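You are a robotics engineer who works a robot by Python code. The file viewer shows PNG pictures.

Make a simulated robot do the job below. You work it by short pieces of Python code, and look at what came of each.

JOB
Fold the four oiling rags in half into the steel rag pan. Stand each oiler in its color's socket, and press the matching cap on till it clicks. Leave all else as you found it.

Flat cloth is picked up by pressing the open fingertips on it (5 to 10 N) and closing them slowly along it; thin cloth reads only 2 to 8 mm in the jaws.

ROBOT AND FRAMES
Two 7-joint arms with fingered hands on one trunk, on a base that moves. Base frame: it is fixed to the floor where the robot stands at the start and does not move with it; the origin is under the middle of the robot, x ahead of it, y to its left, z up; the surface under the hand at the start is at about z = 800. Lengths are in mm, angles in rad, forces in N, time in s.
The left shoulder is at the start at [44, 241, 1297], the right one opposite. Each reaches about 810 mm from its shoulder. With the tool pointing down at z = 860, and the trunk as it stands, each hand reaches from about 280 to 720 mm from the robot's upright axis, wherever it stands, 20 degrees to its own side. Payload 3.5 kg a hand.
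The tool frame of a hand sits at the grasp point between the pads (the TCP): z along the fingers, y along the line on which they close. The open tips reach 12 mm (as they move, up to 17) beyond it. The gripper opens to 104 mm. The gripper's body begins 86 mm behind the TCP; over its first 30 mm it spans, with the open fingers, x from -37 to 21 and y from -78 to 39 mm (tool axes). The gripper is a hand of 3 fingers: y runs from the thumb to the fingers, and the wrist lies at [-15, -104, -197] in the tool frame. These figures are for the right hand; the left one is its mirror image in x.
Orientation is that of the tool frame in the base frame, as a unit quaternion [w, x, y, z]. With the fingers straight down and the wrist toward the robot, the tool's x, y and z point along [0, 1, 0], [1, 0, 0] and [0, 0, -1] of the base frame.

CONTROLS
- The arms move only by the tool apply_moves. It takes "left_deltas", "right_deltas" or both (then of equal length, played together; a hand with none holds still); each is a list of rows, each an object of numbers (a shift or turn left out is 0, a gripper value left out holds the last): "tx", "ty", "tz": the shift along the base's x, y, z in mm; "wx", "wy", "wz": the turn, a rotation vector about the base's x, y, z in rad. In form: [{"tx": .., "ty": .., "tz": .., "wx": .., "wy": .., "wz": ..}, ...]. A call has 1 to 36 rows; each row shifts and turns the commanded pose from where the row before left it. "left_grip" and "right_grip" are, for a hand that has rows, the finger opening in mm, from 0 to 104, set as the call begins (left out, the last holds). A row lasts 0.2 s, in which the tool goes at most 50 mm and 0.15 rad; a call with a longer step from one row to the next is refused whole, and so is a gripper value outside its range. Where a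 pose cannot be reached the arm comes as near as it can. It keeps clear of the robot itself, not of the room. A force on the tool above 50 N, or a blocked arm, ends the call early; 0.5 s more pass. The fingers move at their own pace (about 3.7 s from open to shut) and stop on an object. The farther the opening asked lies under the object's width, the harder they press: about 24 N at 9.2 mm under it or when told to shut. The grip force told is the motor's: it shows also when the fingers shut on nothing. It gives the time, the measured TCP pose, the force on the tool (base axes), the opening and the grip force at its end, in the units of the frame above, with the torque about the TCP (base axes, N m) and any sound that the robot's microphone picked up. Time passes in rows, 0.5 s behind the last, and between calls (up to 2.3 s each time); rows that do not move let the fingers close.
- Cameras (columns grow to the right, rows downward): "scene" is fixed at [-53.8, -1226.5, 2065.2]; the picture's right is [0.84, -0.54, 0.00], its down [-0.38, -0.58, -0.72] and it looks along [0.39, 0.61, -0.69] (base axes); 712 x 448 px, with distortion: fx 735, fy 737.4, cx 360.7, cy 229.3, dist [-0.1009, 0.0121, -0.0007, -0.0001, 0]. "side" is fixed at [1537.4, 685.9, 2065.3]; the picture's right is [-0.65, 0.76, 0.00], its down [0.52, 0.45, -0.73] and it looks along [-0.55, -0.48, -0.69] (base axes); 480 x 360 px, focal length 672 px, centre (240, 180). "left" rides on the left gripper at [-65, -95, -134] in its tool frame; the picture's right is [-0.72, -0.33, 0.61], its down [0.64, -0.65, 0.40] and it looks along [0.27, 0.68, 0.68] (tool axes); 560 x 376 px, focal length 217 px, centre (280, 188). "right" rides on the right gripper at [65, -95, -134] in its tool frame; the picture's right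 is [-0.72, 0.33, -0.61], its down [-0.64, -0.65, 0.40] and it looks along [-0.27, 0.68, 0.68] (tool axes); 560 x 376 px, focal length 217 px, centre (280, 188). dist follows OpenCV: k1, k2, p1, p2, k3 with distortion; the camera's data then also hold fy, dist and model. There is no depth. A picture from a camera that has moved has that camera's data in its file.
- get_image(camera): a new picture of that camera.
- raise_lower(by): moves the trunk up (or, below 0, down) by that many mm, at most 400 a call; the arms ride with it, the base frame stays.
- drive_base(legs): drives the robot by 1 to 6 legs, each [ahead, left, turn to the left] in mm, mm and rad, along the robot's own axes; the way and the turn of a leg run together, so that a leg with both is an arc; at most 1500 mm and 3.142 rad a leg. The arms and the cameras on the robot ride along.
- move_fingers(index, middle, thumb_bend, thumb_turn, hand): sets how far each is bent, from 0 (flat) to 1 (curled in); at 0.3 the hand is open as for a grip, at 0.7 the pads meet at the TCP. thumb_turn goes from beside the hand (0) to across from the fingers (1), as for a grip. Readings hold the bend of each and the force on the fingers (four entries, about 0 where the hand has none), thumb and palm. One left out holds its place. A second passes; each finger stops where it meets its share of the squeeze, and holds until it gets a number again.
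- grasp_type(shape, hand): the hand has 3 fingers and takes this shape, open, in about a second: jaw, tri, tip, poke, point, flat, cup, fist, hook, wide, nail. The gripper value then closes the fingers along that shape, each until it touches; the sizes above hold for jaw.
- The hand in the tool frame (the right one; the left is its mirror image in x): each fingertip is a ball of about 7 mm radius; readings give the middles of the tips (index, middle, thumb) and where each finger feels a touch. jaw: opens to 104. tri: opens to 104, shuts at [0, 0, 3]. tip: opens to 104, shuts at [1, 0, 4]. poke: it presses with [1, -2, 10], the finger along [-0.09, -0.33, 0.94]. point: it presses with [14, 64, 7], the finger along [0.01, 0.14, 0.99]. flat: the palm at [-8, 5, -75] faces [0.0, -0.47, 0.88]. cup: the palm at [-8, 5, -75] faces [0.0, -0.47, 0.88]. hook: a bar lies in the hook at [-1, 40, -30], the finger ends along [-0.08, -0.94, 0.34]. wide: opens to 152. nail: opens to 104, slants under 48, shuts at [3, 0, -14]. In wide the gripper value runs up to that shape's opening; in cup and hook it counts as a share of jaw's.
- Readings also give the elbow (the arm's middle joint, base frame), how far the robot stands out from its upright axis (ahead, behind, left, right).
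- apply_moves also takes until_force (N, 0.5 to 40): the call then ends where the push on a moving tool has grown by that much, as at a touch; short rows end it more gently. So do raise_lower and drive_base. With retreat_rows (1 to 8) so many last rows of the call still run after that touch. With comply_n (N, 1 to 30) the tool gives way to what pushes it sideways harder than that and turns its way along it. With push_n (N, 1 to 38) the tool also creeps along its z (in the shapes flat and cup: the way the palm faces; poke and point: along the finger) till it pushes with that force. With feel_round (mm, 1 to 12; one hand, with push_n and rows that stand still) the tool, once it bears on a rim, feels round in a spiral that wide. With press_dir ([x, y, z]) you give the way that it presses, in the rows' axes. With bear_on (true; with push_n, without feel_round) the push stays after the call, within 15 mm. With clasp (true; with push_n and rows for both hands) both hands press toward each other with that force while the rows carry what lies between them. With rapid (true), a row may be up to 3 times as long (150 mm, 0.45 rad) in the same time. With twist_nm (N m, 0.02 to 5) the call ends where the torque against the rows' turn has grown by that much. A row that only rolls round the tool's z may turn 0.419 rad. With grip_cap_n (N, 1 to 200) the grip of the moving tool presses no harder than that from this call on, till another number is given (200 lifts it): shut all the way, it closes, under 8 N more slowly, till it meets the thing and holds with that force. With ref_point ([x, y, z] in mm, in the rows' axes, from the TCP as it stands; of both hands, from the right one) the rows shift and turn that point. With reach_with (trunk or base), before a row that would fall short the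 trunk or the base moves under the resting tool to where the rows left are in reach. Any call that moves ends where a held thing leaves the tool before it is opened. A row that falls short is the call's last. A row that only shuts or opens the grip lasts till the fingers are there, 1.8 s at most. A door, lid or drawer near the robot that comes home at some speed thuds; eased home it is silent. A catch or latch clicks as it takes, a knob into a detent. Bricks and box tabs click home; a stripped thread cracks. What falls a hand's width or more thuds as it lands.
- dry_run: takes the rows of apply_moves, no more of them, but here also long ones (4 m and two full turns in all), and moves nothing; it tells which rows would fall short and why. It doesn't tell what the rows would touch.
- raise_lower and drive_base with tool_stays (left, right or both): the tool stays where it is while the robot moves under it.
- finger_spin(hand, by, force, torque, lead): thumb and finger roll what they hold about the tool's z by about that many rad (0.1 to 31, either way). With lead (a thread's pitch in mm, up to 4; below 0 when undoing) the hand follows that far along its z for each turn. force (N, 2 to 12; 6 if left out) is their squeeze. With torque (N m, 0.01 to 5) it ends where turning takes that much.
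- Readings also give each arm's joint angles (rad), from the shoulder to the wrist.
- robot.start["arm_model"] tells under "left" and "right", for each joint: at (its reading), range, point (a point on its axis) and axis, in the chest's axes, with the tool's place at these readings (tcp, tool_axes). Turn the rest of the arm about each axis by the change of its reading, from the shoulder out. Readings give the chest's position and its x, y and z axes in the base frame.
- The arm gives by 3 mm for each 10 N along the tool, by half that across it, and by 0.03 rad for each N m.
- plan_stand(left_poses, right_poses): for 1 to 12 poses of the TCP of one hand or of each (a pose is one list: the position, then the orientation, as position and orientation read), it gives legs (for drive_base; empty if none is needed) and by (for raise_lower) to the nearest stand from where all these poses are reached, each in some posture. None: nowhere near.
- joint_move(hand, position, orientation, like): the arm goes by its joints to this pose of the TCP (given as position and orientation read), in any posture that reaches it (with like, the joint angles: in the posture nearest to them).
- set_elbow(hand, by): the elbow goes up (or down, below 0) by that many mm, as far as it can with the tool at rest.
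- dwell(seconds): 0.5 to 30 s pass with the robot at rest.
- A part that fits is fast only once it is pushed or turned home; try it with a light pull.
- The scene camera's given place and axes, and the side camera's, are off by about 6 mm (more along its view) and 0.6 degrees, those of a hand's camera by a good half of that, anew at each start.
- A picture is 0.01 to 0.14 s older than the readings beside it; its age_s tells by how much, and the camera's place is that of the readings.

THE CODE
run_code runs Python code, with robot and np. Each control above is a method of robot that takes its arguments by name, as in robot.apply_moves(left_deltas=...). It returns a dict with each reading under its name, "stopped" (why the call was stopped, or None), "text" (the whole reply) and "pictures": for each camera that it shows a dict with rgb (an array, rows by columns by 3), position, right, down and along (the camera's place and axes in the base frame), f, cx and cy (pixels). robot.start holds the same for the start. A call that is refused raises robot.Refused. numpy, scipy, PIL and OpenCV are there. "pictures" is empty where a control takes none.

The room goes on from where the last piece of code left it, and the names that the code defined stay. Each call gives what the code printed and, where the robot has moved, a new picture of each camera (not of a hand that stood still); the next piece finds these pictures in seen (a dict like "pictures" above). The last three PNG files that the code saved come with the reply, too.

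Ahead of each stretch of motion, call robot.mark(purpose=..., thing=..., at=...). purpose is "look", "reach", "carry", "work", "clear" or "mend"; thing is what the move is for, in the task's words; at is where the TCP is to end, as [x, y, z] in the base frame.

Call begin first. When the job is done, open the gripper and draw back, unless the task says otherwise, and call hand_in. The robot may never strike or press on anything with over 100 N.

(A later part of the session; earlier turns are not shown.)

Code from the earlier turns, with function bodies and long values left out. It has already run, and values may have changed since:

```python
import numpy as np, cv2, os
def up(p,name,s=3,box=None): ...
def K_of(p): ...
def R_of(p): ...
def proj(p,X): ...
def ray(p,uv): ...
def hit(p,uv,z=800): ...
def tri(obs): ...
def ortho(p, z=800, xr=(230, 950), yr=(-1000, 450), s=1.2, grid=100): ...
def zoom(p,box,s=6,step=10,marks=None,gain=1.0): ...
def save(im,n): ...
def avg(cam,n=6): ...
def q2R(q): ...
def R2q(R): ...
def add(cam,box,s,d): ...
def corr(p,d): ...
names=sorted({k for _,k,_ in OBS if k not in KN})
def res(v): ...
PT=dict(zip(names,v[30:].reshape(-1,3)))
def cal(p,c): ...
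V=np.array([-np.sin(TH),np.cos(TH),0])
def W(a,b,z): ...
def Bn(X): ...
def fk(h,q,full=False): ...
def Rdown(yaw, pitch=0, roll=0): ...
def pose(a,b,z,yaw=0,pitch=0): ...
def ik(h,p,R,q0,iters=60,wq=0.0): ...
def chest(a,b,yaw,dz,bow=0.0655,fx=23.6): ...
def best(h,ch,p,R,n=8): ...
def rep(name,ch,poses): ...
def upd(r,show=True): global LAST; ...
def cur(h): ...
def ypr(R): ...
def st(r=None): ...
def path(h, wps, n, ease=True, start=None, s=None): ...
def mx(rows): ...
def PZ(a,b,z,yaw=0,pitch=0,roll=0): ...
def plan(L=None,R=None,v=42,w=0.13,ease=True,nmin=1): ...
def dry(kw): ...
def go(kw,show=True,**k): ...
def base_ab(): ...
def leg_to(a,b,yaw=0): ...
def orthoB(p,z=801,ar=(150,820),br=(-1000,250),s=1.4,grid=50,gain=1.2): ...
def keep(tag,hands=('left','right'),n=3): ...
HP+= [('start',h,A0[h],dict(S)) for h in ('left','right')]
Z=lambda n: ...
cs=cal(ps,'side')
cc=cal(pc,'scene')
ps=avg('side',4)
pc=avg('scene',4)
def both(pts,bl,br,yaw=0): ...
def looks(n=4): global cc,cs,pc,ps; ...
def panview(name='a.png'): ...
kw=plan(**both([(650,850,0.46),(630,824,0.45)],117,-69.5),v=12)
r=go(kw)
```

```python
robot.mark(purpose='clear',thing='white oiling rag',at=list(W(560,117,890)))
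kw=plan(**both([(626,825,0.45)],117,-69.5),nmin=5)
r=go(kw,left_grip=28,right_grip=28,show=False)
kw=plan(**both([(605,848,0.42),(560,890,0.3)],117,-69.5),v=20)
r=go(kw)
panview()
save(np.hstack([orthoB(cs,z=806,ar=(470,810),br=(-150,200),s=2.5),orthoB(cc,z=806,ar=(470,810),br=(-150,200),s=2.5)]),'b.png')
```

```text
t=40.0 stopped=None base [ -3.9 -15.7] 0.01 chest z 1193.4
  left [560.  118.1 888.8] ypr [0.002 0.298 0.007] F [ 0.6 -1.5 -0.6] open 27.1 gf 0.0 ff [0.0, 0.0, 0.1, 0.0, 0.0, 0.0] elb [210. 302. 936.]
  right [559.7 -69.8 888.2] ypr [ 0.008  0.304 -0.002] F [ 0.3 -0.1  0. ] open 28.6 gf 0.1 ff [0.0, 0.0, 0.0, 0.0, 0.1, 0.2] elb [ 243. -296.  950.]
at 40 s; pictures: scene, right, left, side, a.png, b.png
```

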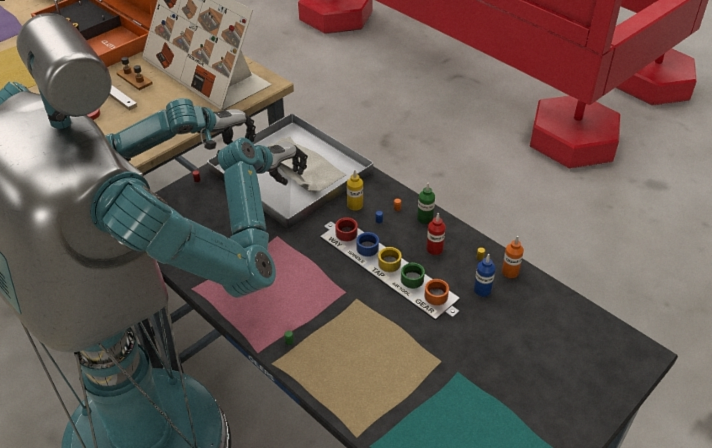

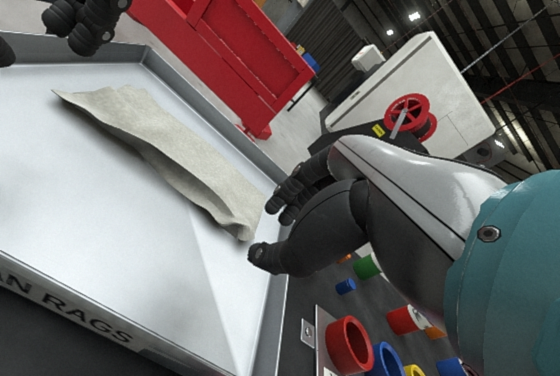

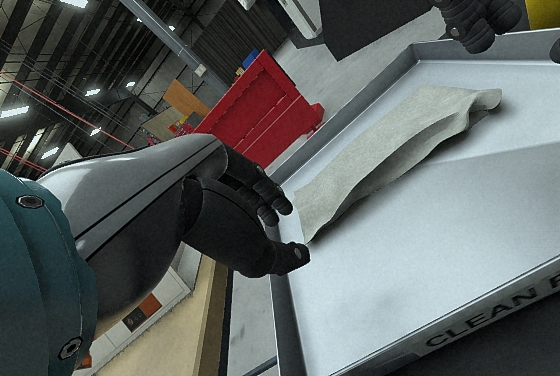

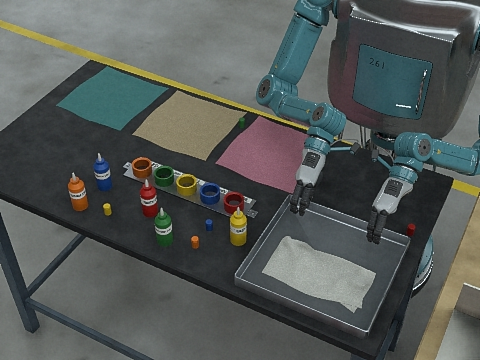

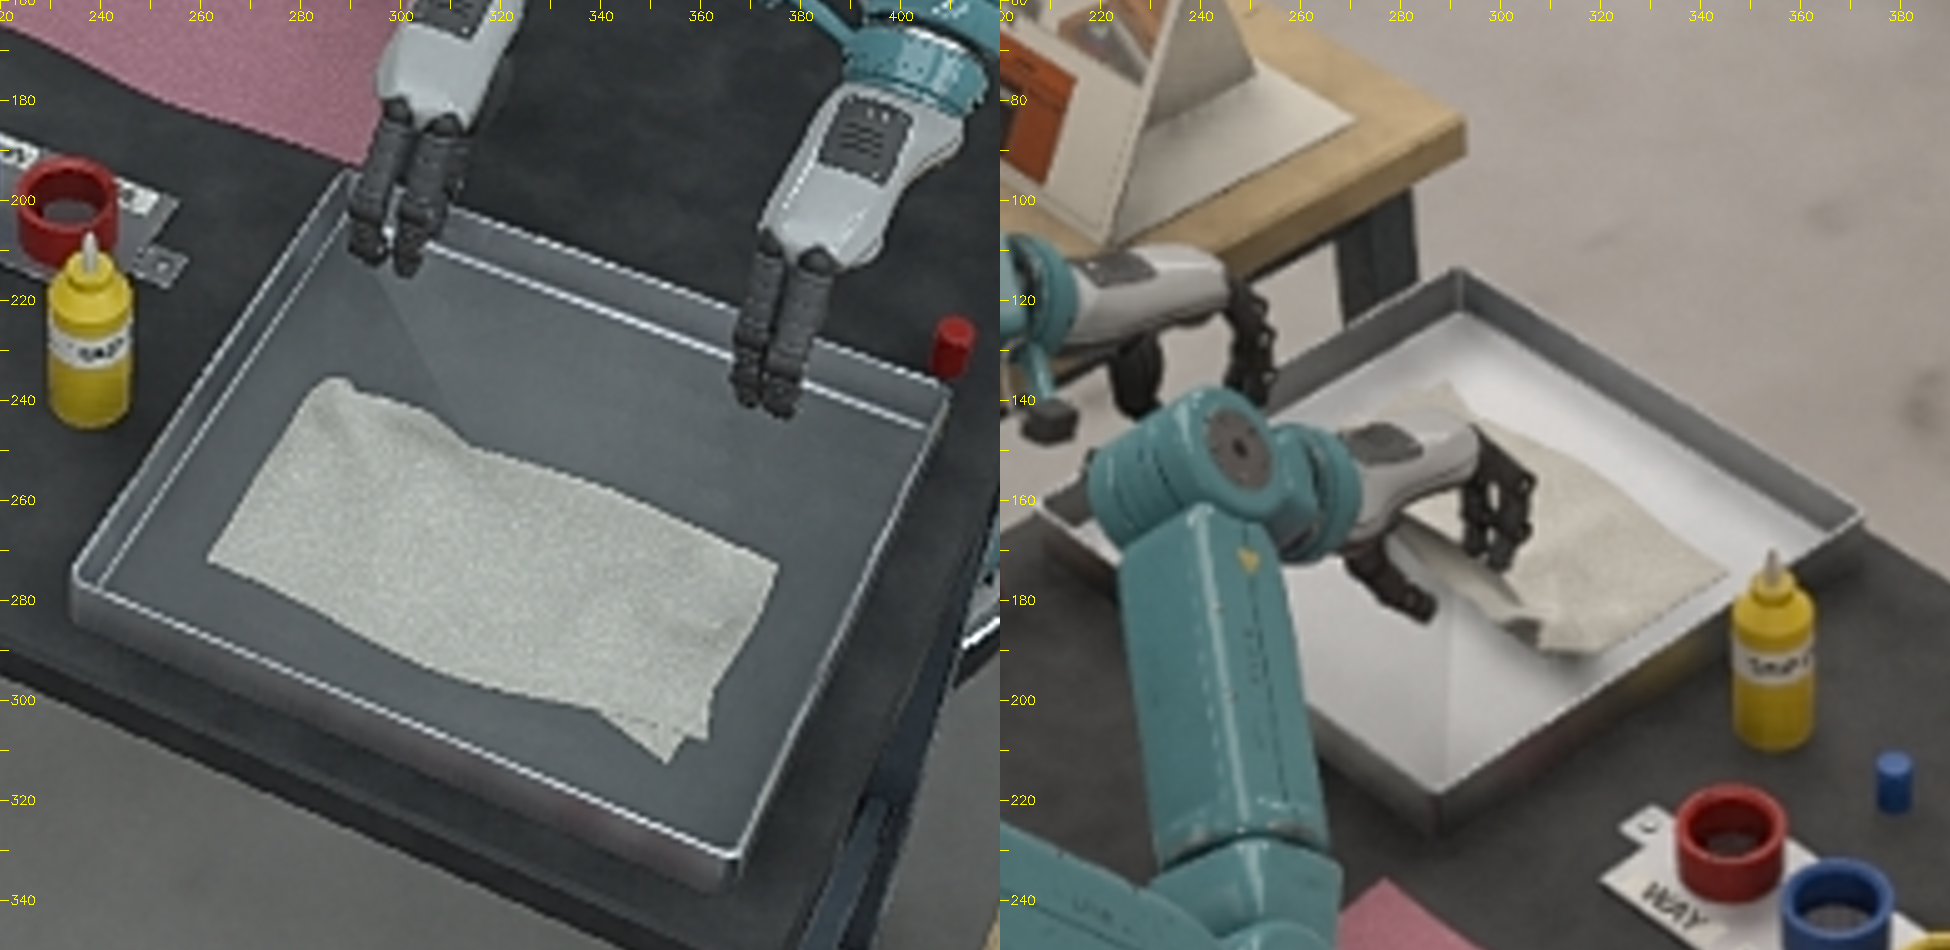

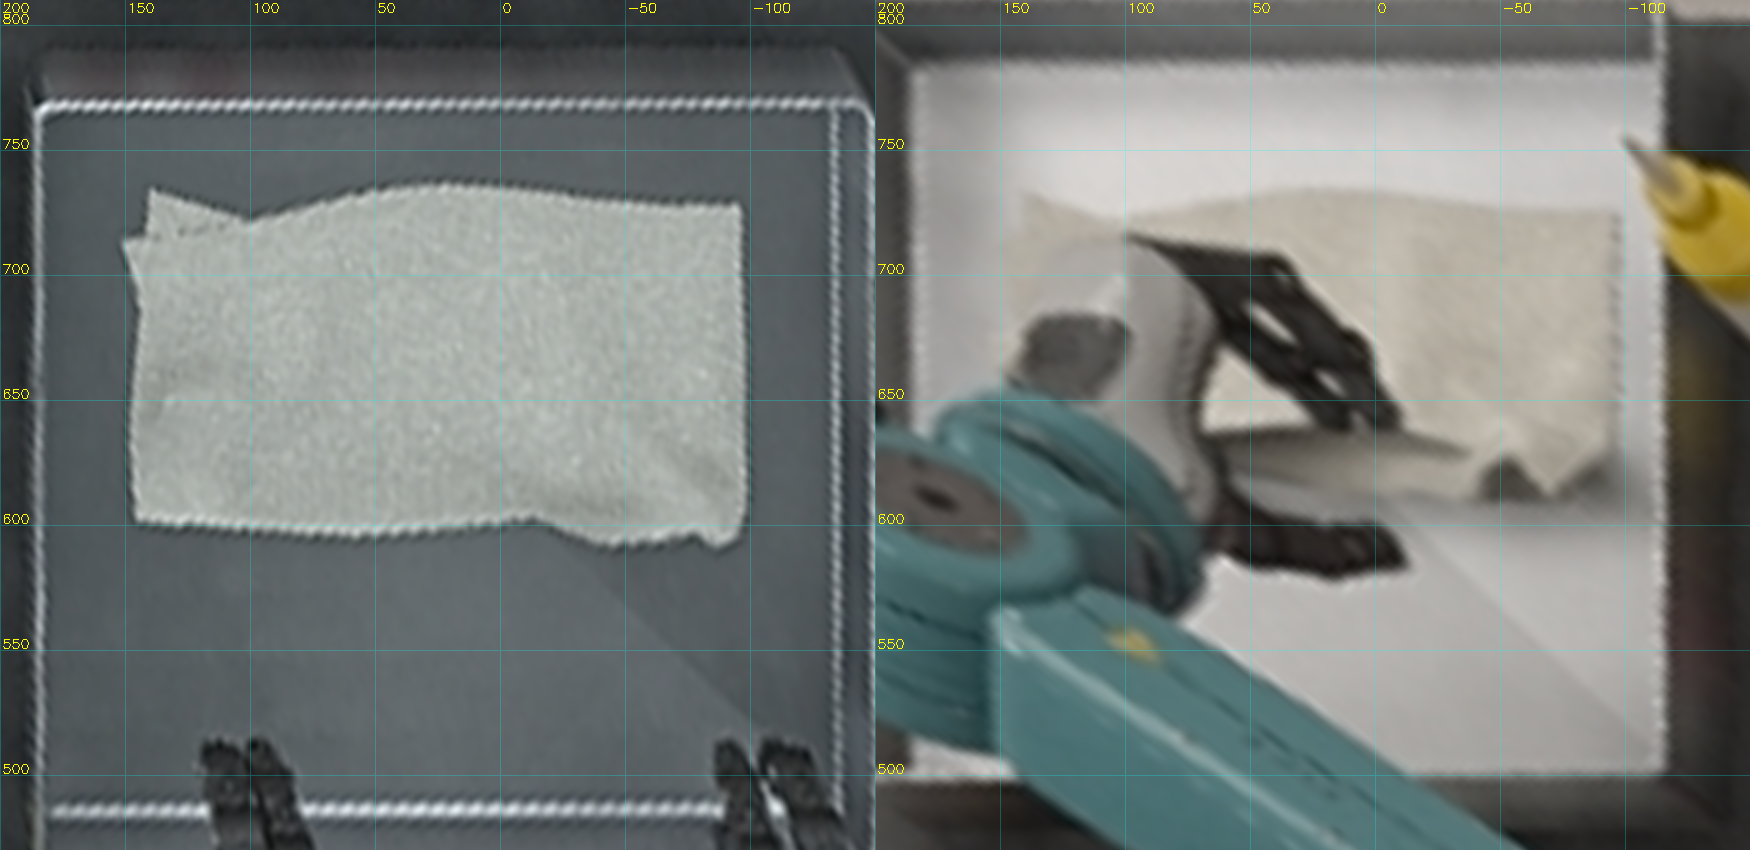

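```python
def ragpose(ca,cb,yaw,z,half=93,pitch=0.005):
    d=np.array([-np.sin(yaw),np.cos(yaw)])*half
    return PZ(ca+d[0],cb+d[1],z,yaw,pitch),PZ(ca-d[0],cb-d[1],z,yaw,pitch)
PINK=(316.5,-262,-0.04)
l,rr=ragpose(*PINK,812)
robot.mark(purpose='reach',thing='pink oiling rag',at=list(l[0]))
r=upd(robot.raise_lower(by=105),False)
r=upd(robot.drive_base(legs=[leg_to(-20,-245,0.0)]))
keep('to pink')
l0,r0=ragpose(*PINK,822)
l1,r1=ragpose(PINK[0]+25,PINK[1],PINK[2],880,pitch=0.08)
kw=plan(L=[l1,l0],R=[r1,r0],v=36); dry(kw)
```

```text
t=43.8 stopped=None base [ -23.2 -234.4] -0.001 chest z 1298.3
  left [ 543.3 -109.6  994.1] ypr [-0.01   0.296  0.005] F [ 0.4 -1.5 -0.4] open 27.1 gf 0.1 ff [0.1, 0.0, 0.0, 0.0, 0.0, 0.0] elb [ 162.   20. 1029.]
  right [ 542.  -297.4  993.5] ypr [ 0.002  0.304 -0.001] F [-0.1 -0.8 -0.2] open 28.6 gf 0.1 ff [0.1, 0.1, 0.0, 0.0, 0.1, 0.0] elb [ 169. -449. 1034.]
DRY n=12: every row is in reach
left fingertips at the last pose, as now bent (base frame): [[371.0, -97.0, 818.0], [368.0, -80.0, 818.0], [327.0, -99.0, 819.0]]
right fingertips at the last pose, as now bent (base frame): [[402.0, -268.0, 818.0], [405.0, -284.0, 818.0], [360.0, -282.0, 819.0]]
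at 44 s; pictures: scene, right, left, side
```

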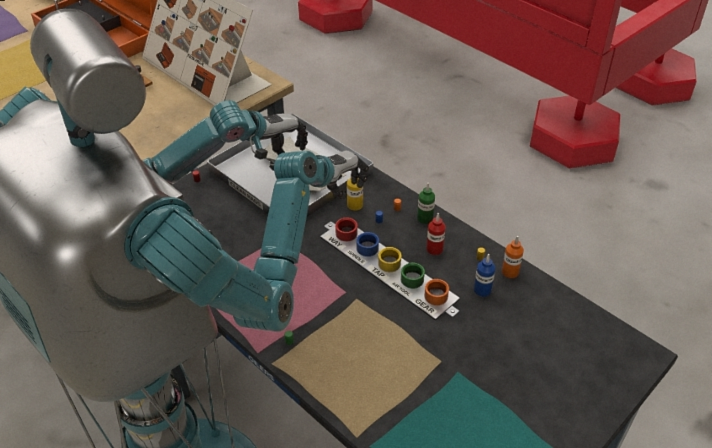

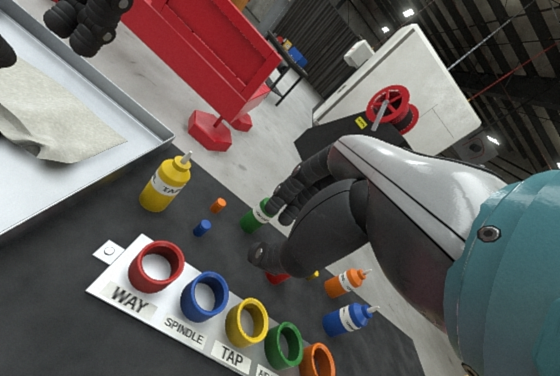

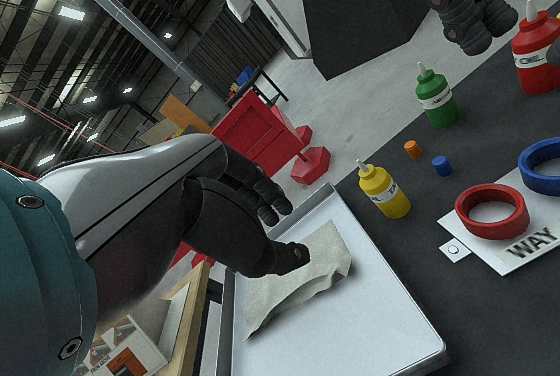

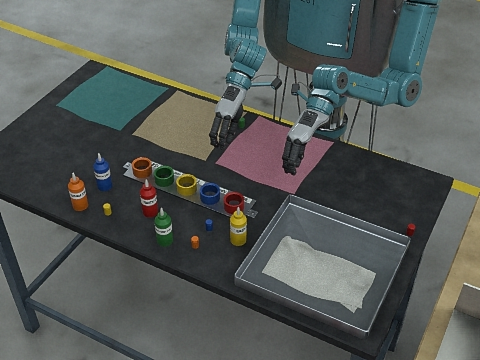

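```python
ims=[]
for tag,h,p,_ in HP[-2:]:
    m=proj(cal(p,h),np.array([PT[k] for k in names if k[0] in 'scnpw']))-0.5
    ims.append(zoom(p,(330,0,560,290) if h=='left' else (70,140,380,376),3.5,marks=m,gain=1.3))
H=max(i.shape[0] for i in ims)
save(np.hstack([np.pad(i,((0,H-i.shape[0]),(0,0),(0,0))) for i in ims]),'a.png')
r=go(kw,left_grip=60,right_grip=60)
t0={h:np.array(r[h+'_ft_torque']) for h in ('left','right')}
print(r['left_fingertips'],r['right_fingertips'])
rows=[dict(tz=-4.0),dict(tz=-3.0)]+Z(5)
r=go(dict(left_deltas=rows,right_deltas=rows),push_n=8.5)
def lever(r):
    for h in ('left','right'):
        t=Bn(np.array(r[h+'_ft_torque'])-t0[h]); F=r[h+'_contact_force'][2]
        print(h,'load at a %.0f b %.0f'%(-1000*t[1]/F,1000*t[0]/F),r[h+'_fingertips'])
lever(r)
```

```text
t=46.7 stopped=None base [ -23.2 -234.9] -0.001 chest z 1298.0
  left [ 320.6 -168.7  821.9] ypr [-0.041  0.012  0.002] F [-0.  -0.5 -0.1] open 59.2 gf 0.1 ff [0.1, 0.0, 0.0, 0.0, 0.1, 0.0] elb [ 24.  54. 998.]
  right [ 313.  -354.7  821.7] ypr [-0.041  0.007  0.001] F [0.4 0.  0.4] open 60.0 gf 0.0 ff [0.0, 0.0, 0.1, 0.0, 0.0, 0.0] elb [  16. -569. 1008.]
[[-6.4, 36.9, 3.4], [10.4, 37.8, 4.0], [-0.3, -38.3, 3.3]] [[6.1, 36.5, 2.8], [-11.0, 37.9, 3.3], [-0.2, -37.9, 2.4]]
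t=48.6 stopped=None base [ -23.2 -234.9] -0.001 chest z 1298.0
  left [ 321.1 -168.8  813. ] ypr [-0.039  0.012  0.002] F [0.1 0.8 8.1] open 59.9 gf 2.9 ff [0.0, 0.1, 0.0, 0.0, 0.1, 0.0] elb [ 23.  53. 998.]
  right [ 313.1 -354.8  812. ] ypr [-0.04   0.008 -0.001] F [-1.6 -1.8  7.9] open 59.6 gf 0.0 ff [0.0, 0.0, 0.0, 0.1, 0.1, 0.0] elb [  14. -568. 1008.]
left load at a -29 b 0 [[-5.7, 35.5, 3.9], [10.5, 36.4, 4.5], [-0.6, -39.1, 3.2]]
right load at a -0 b 0 [[6.1, 36.5, 2.8], [-11.0, 37.9, 3.3], [-0.5, -38.2, 2.9]]
at 49 s; pictures: scene, right, left, side, a.png
```

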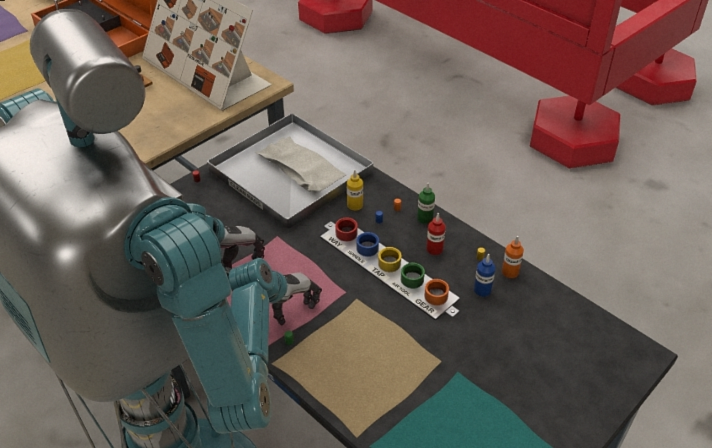

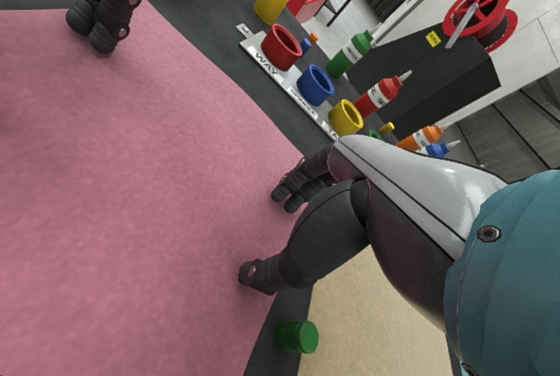

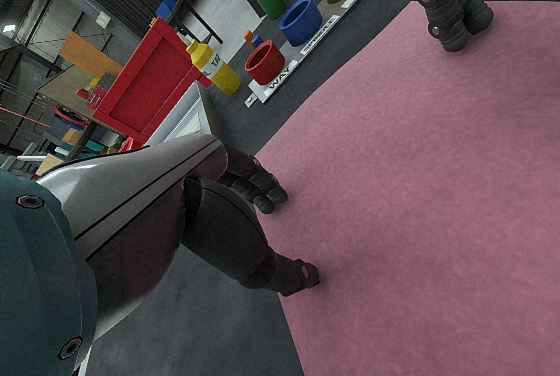

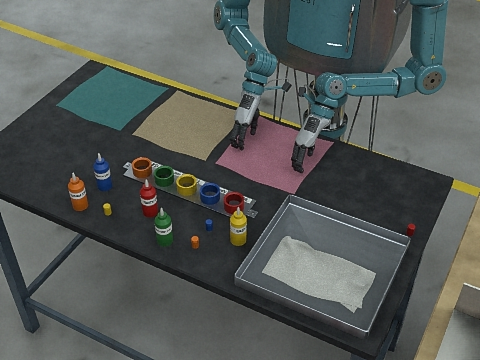

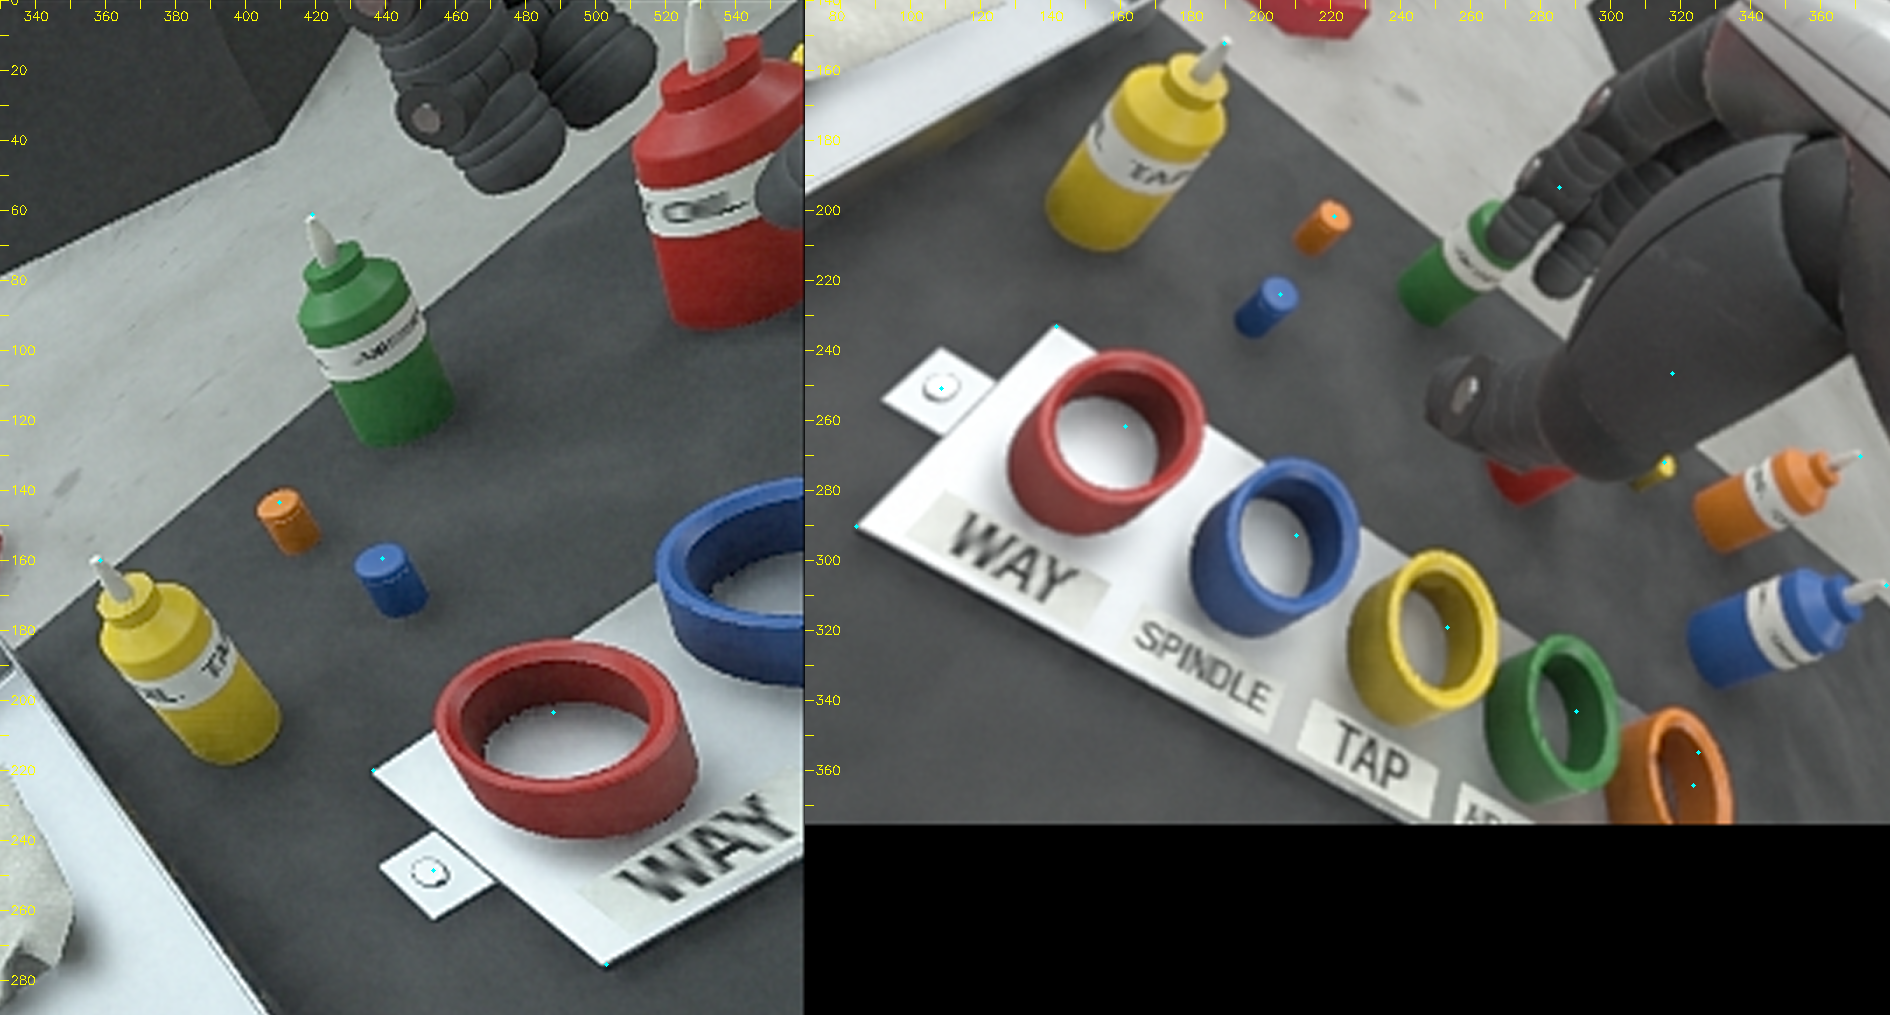

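```python
keep('on pink')
def pitchrows(tot,n=12,k=8):
    w=-V*tot/k
    return [dict(wx=float(w[0]),wy=float(w[1])) for _ in range(k)]+Z(n-k)
robot.mark(purpose='work',thing='pink oiling rag',at=list(l[0]))
r=go(dict(left_deltas=pitchrows(0.008),right_deltas=pitchrows(0.018)),push_n=8.5,left_grip=0,right_grip=0)
lever(r)
def pinchview(cb):
    looks(3); pl=avg('left',2);pr=avg('right',2)
    top=np.hstack([zoom(pr,(0,0,330,300),2.6,step=20,gain=1.3),zoom(pl,(230,0,560,300),2.6,step=20,gain=1.3)])
    o=np.hstack([orthoB(cs,ar=(170,470),br=(cb-165,cb+165),s=2.6),orthoB(cc,ar=(170,470),br=(cb-165,cb+165),s=2.6)])
    save(np.vstack([top[:,:1710],o[:,:1710]]),'a.png')
pinchview(-260)
```

```text
t=51.5 stopped=None base [ -23.2 -234.9] -0.001 chest z 1298.1
  left [ 321.2 -171.2  812.5] ypr [-0.042  0.018 -0.006] F [ 1.2 -2.5  8.7] open 7.1 gf 24.3 ff [0.0, 0.0, 0.0, 0.0, 0.0, 0.1] elb [ 23.  53. 998.]
  right [ 314.8 -356.2  811. ] ypr [-0.042  0.031  0.   ] F [ 1.  -2.8 13.8] open 7.2 gf 23.7 ff [0.0, 0.0, 0.0, 0.0, 0.1, 0.0] elb [  11. -569. 1008.]
left load at a -1 b -14 [[-2.0, 11.1, 3.6], [11.2, 5.3, 2.3], [0.6, -2.3, -1.1]]
right load at a 5 b 1 [[6.4, 1.0, 3.4], [-11.3, 5.7, -0.2], [-0.6, -10.9, 1.2]]
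at 52 s; pictures: scene, right, left, side, a.png
```

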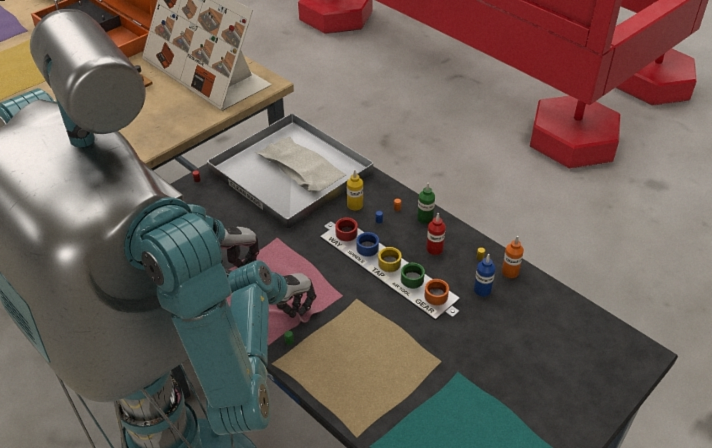

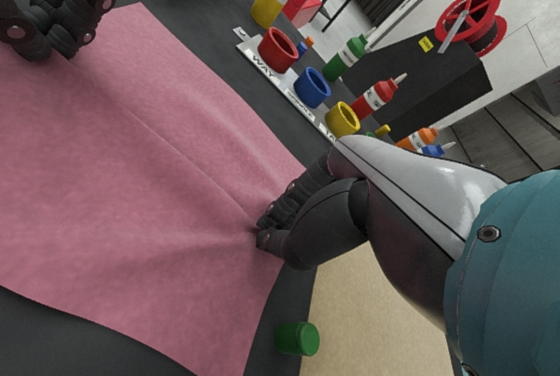

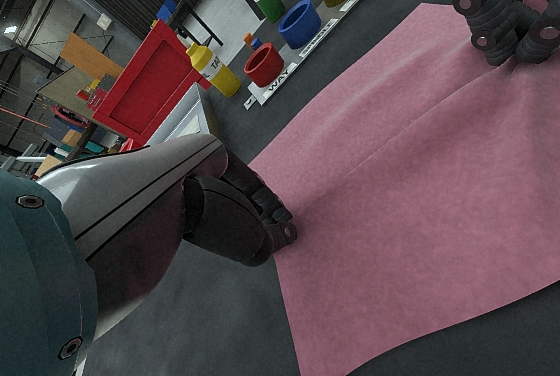

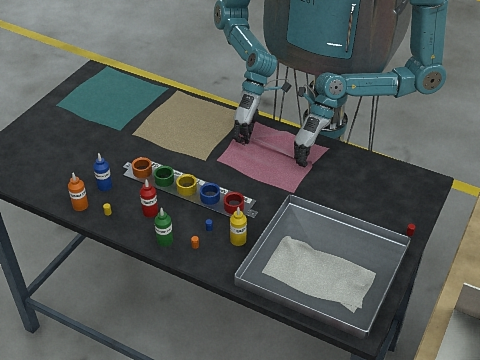

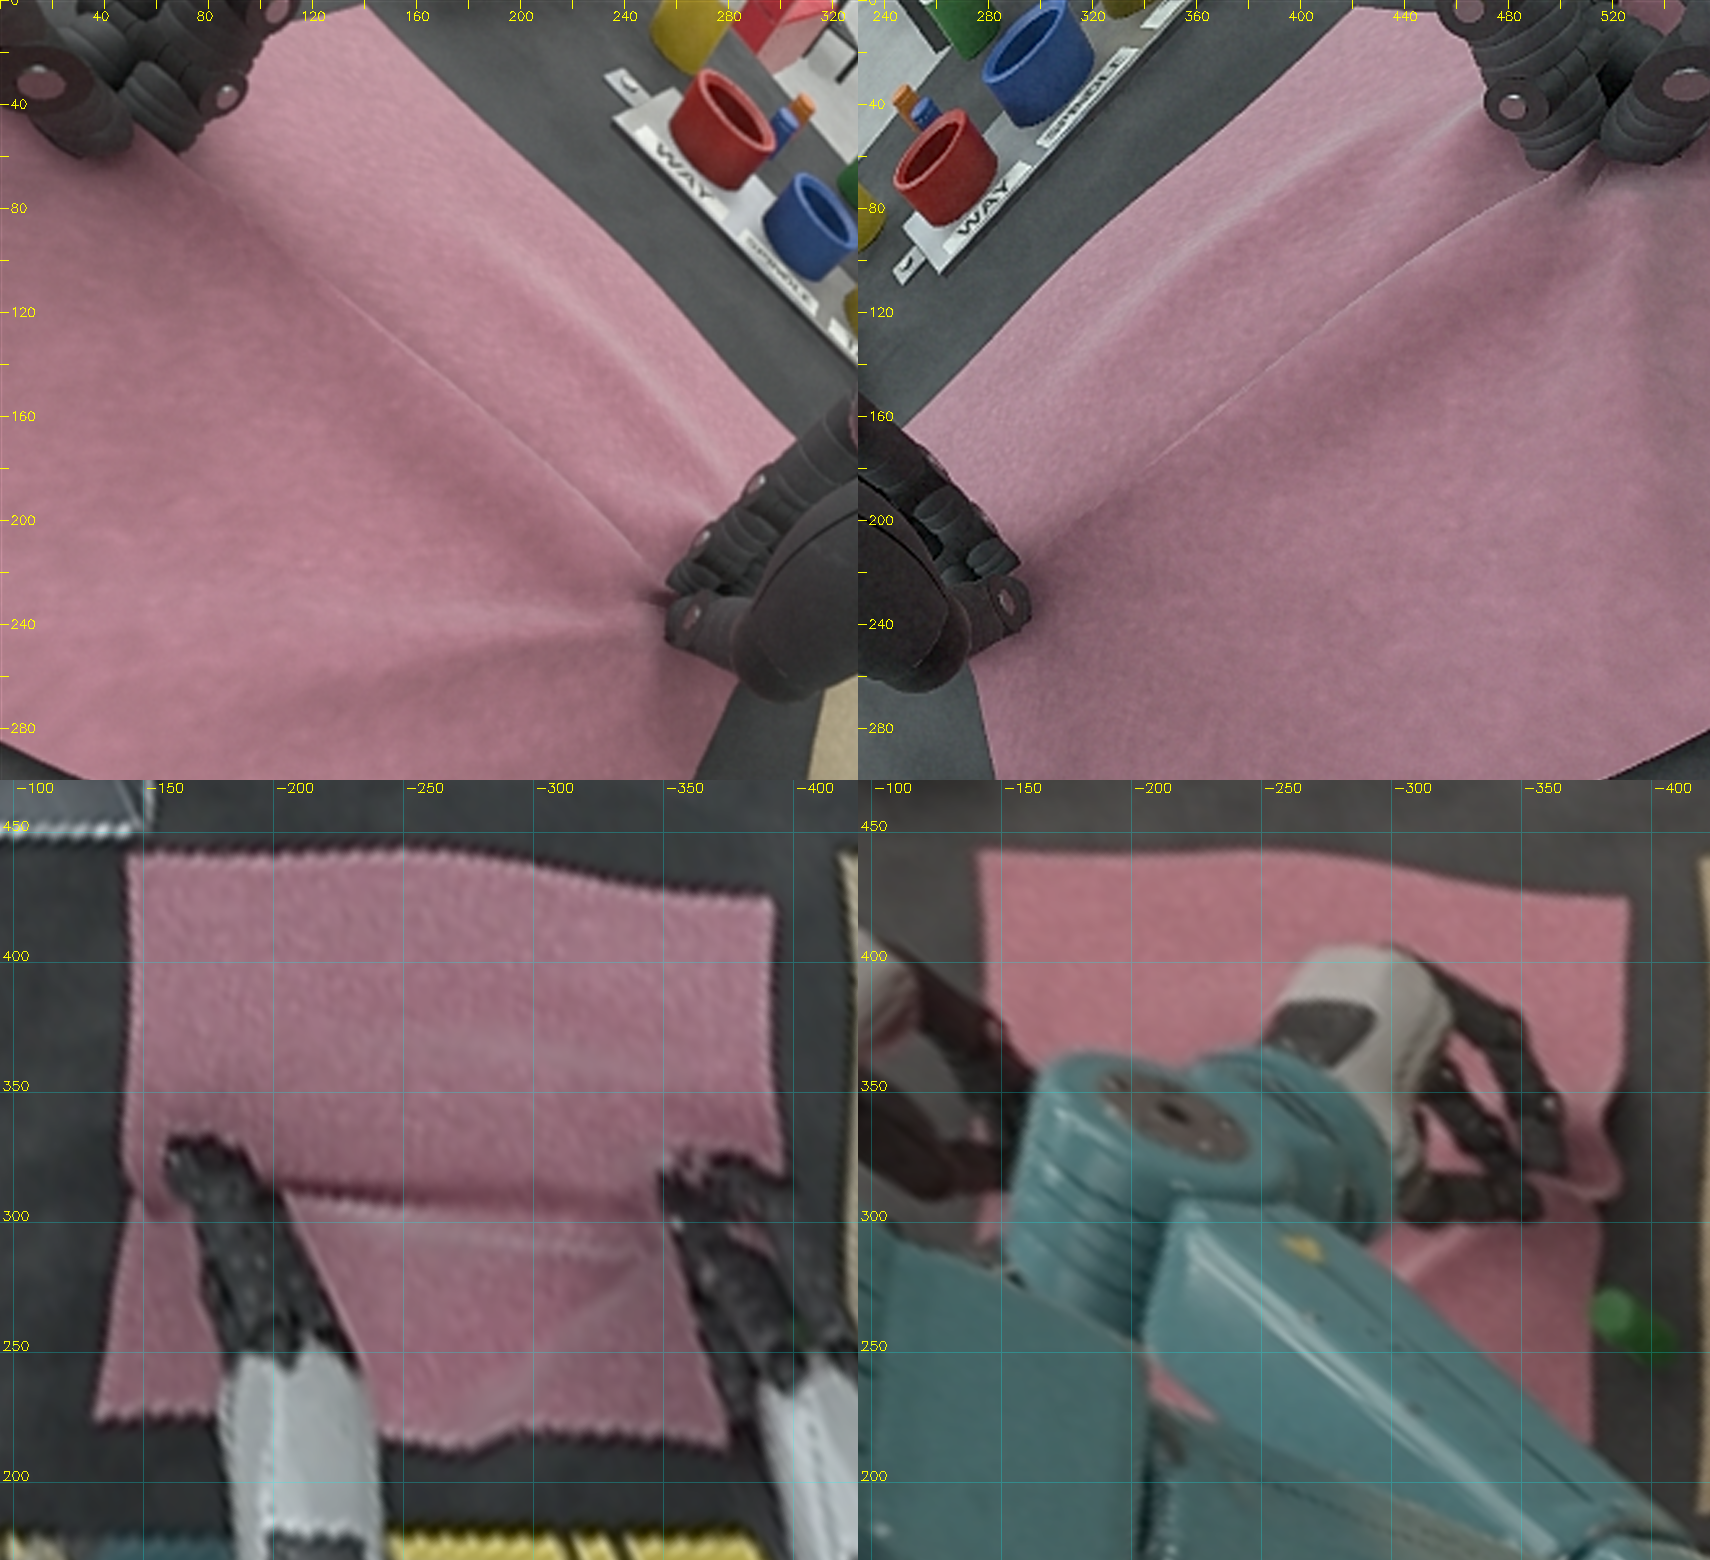

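```python
robot.mark(purpose='carry',thing='pink oiling rag',at=list(W(640,117,835)))
def rel(h,pts):
    # pts: (da, db, z, yaw, pitch) from the present place
    p=Bn(cur(h)[0]); return [PZ(p[0]+da,p[1]+db,z,y,pt) for da,db,z,y,pt in pts]
kw=plan(L=rel('left',[(2,0,870,-0.03,0.08),(26,15,935,-0.01,0.22),(95,50,985,0,0.35)]),R=rel('right',[(6,0,870,-0.03,0.08),(32,15,935,-0.01,0.22),(102,50,985,0,0.35)]),v=20)
dry(kw); r=go(kw)
looks(3); save(np.hstack([zoom(ps,(200,60,400,250),5,gain=1.2),zoom(pc,(200,110,390,300),5,gain=1.2)]),'a.png')
```

```text
DRY n=14: every row is in reach
left fingertips at the last pose, as now bent (base frame): [[443.0, -25.0, 982.0], [434.0, -13.0, 981.0], [428.0, -26.0, 980.0]]
right fingertips at the last pose, as now bent (base frame): [[472.0, -201.0, 977.0], [478.0, -216.0, 981.0], [462.0, -210.0, 975.0]]
t=55.1 stopped=None base [ -23.2 -234.9] -0.001 chest z 1298.6
  left [ 415.2 -119.3  981.2] ypr [-0.002  0.347  0.008] F [-0.1 -2.7 -0.9] open 3.4 gf 23.7 ff [0.1, 0.0, 0.0, 0.2, 0.1, 0.0] elb [  74.   74. 1007.]
  right [ 415.2 -304.8  980.3] ypr [0.005 0.341 0.001] F [ 0.   0.2 -0.2] open 0.0 gf 24.2 ff [0.0, 0.0, 0.0, 0.0, 0.1, 0.1] elb [  97. -519. 1007.]
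at 55 s; pictures: scene, right, left, side, a.png
```

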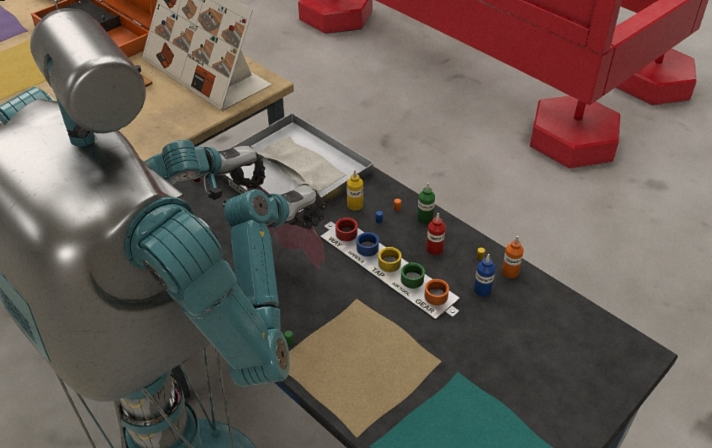

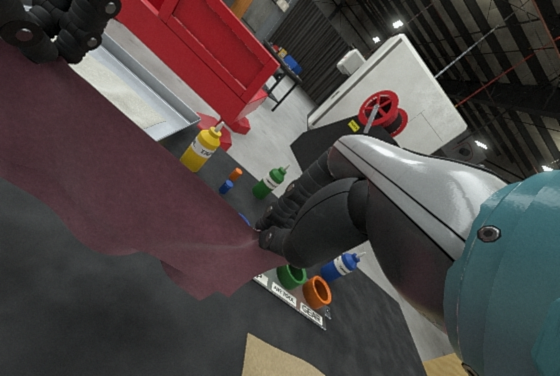

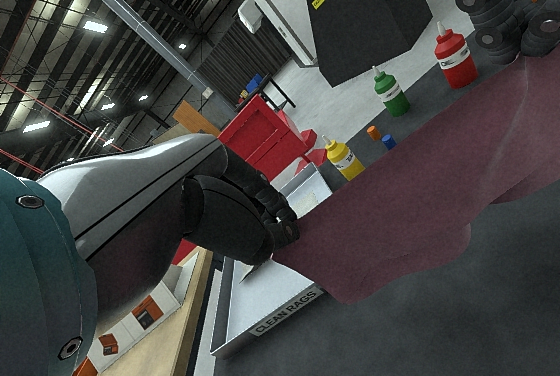

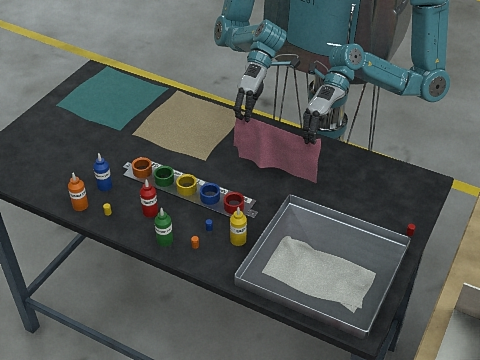

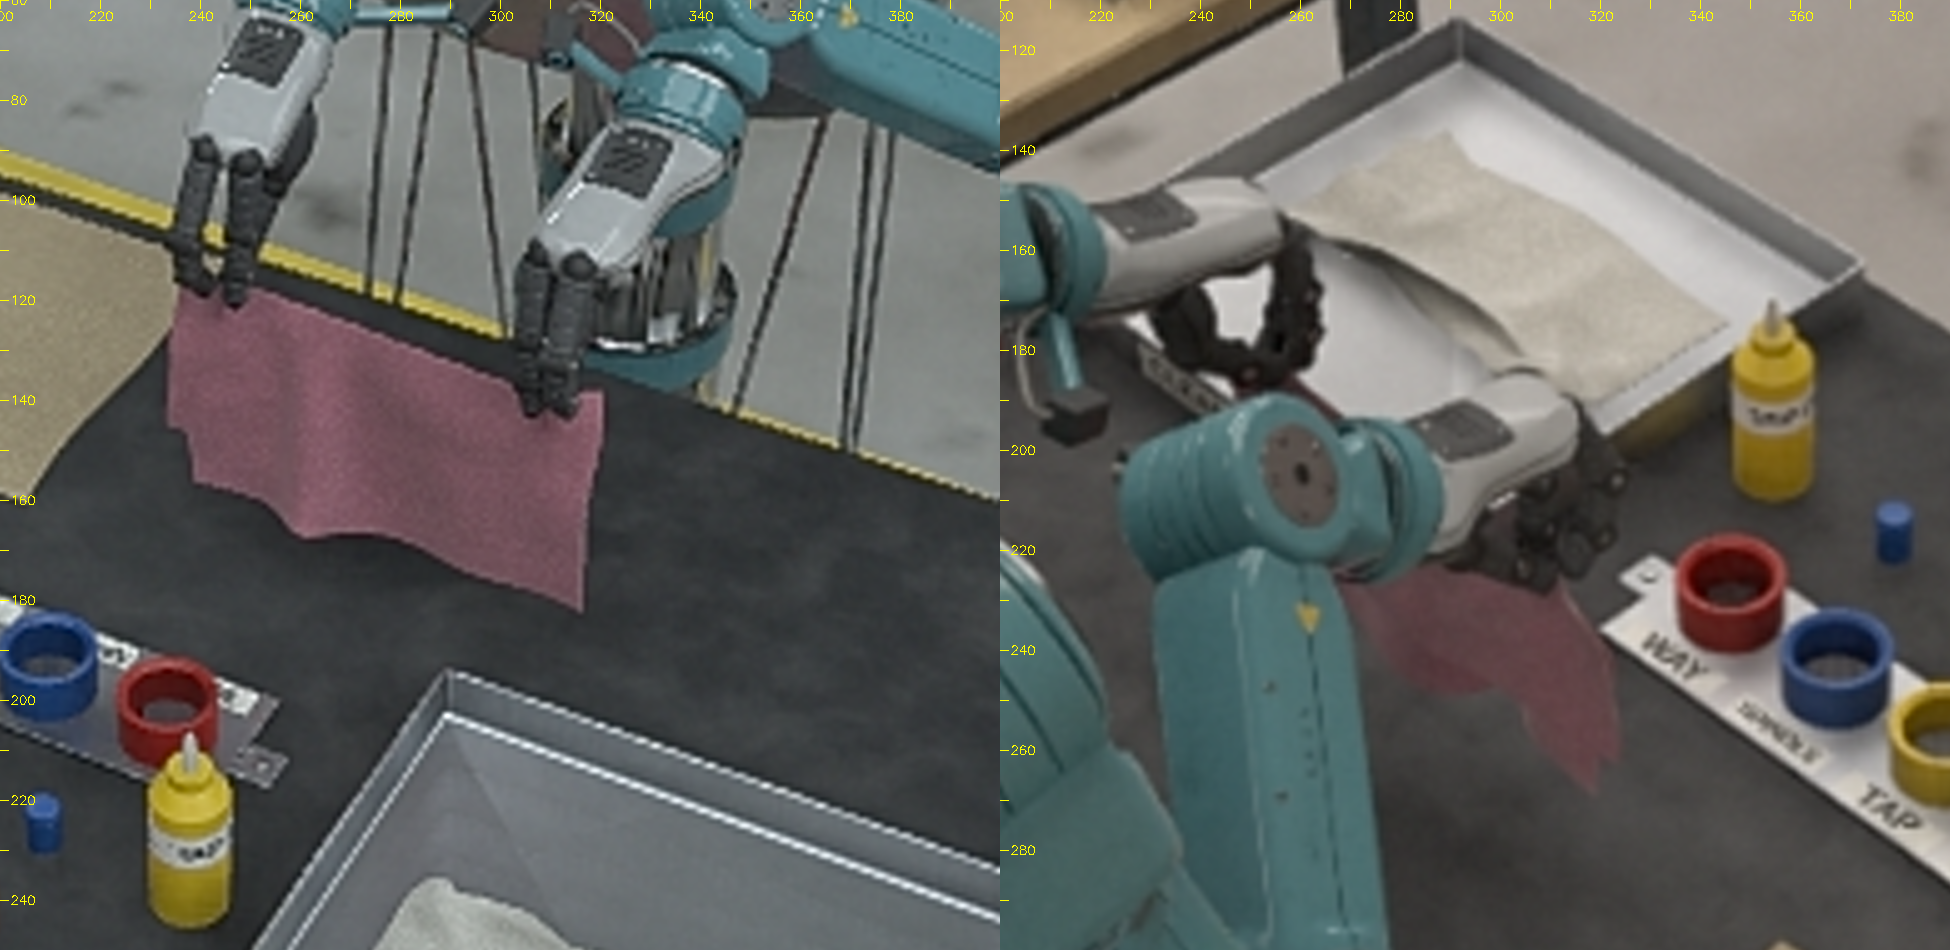

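```python
r=upd(robot.drive_base(legs=[leg_to(-5,-18,0.01)]))
kw=plan(L=[PZ(600,112,1010,0,0.42),PZ(762,117,1040,0,0.5)],R=[PZ(600,-73,1010,0,0.42),PZ(762,-68,1040,0,0.5)],v=28)
d=dry(kw)
if 'every row' in d['text']:
    r=go(kw)
    r=upd(robot.raise_lower(by=-100))
    panview()
```

```text
t=57.5 stopped=None base [-2.8 -6.5] 0.007 chest z 1298.6
  left [432.  109.8 980.7] ypr [0.01  0.349 0.007] F [ 0.3 -1.7 -0.2] open 3.4 gf 23.9 ff [0.1, 0.0, 0.1, 0.1, 0.0, 0.0] elb [  88.  298. 1007.]
  right [434.2 -75.8 979.9] ypr [ 0.019  0.338 -0.   ] F [-0.1  0.4  0.1] open 0.0 gf 23.9 ff [0.1, 0.0, 0.0, 0.0, 0.1, 0.0] elb [ 119. -294. 1007.]
DRY n=14: every row is in reach
left fingertips at the last pose, as now bent (base frame): [[730.0, 277.0, 1042.0], [720.0, 291.0, 1040.0], [715.0, 277.0, 1038.0]]
right fingertips at the last pose, as now bent (base frame): [[759.0, 106.0, 1037.0], [765.0, 90.0, 1041.0], [752.0, 96.0, 1035.0]]
t=60.9 stopped=None base [-2.8 -6.1] 0.007 chest z 1298.3
  left [ 762.2  115.8 1040.9] ypr [0.    0.496 0.001] F [ 0.  -3.6 -0.7] open 3.4 gf 24.6 ff [0.0, 0.1, 0.1, 0.1, 0.0, 0.0] elb [ 312.  220. 1167.]
  right [ 762.   -67.9 1040.6] ypr [0.002 0.502 0.   ] F [0.1 1.  0.3] open 0.0 gf 23.8 ff [0.0, 0.0, 0.1, 0.0, 0.1, 0.1] elb [ 322. -197. 1195.]
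t=62.7 stopped=None base [-2.8 -6.1] 0.007 chest z 1198.1
  left [761.6 116.7 942.1] ypr [0.    0.496 0.001] F [ 0.  -3.6 -1. ] open 3.4 gf 24.0 ff [0.0, 0.1, 0.1, 0.1, 0.1, 0.0] elb [ 310.  205. 1023.]
  right [761.1 -68.3 941.4] ypr [-0.     0.499 -0.002] F [ 0.5  1.7 -0.1] open 0.0 gf 24.1 ff [0.0, 0.1, 0.0, 0.0, 0.0, 0.0] elb [ 319. -193. 1039.]
at 63 s; pictures: scene, right, left, side, a.png
```

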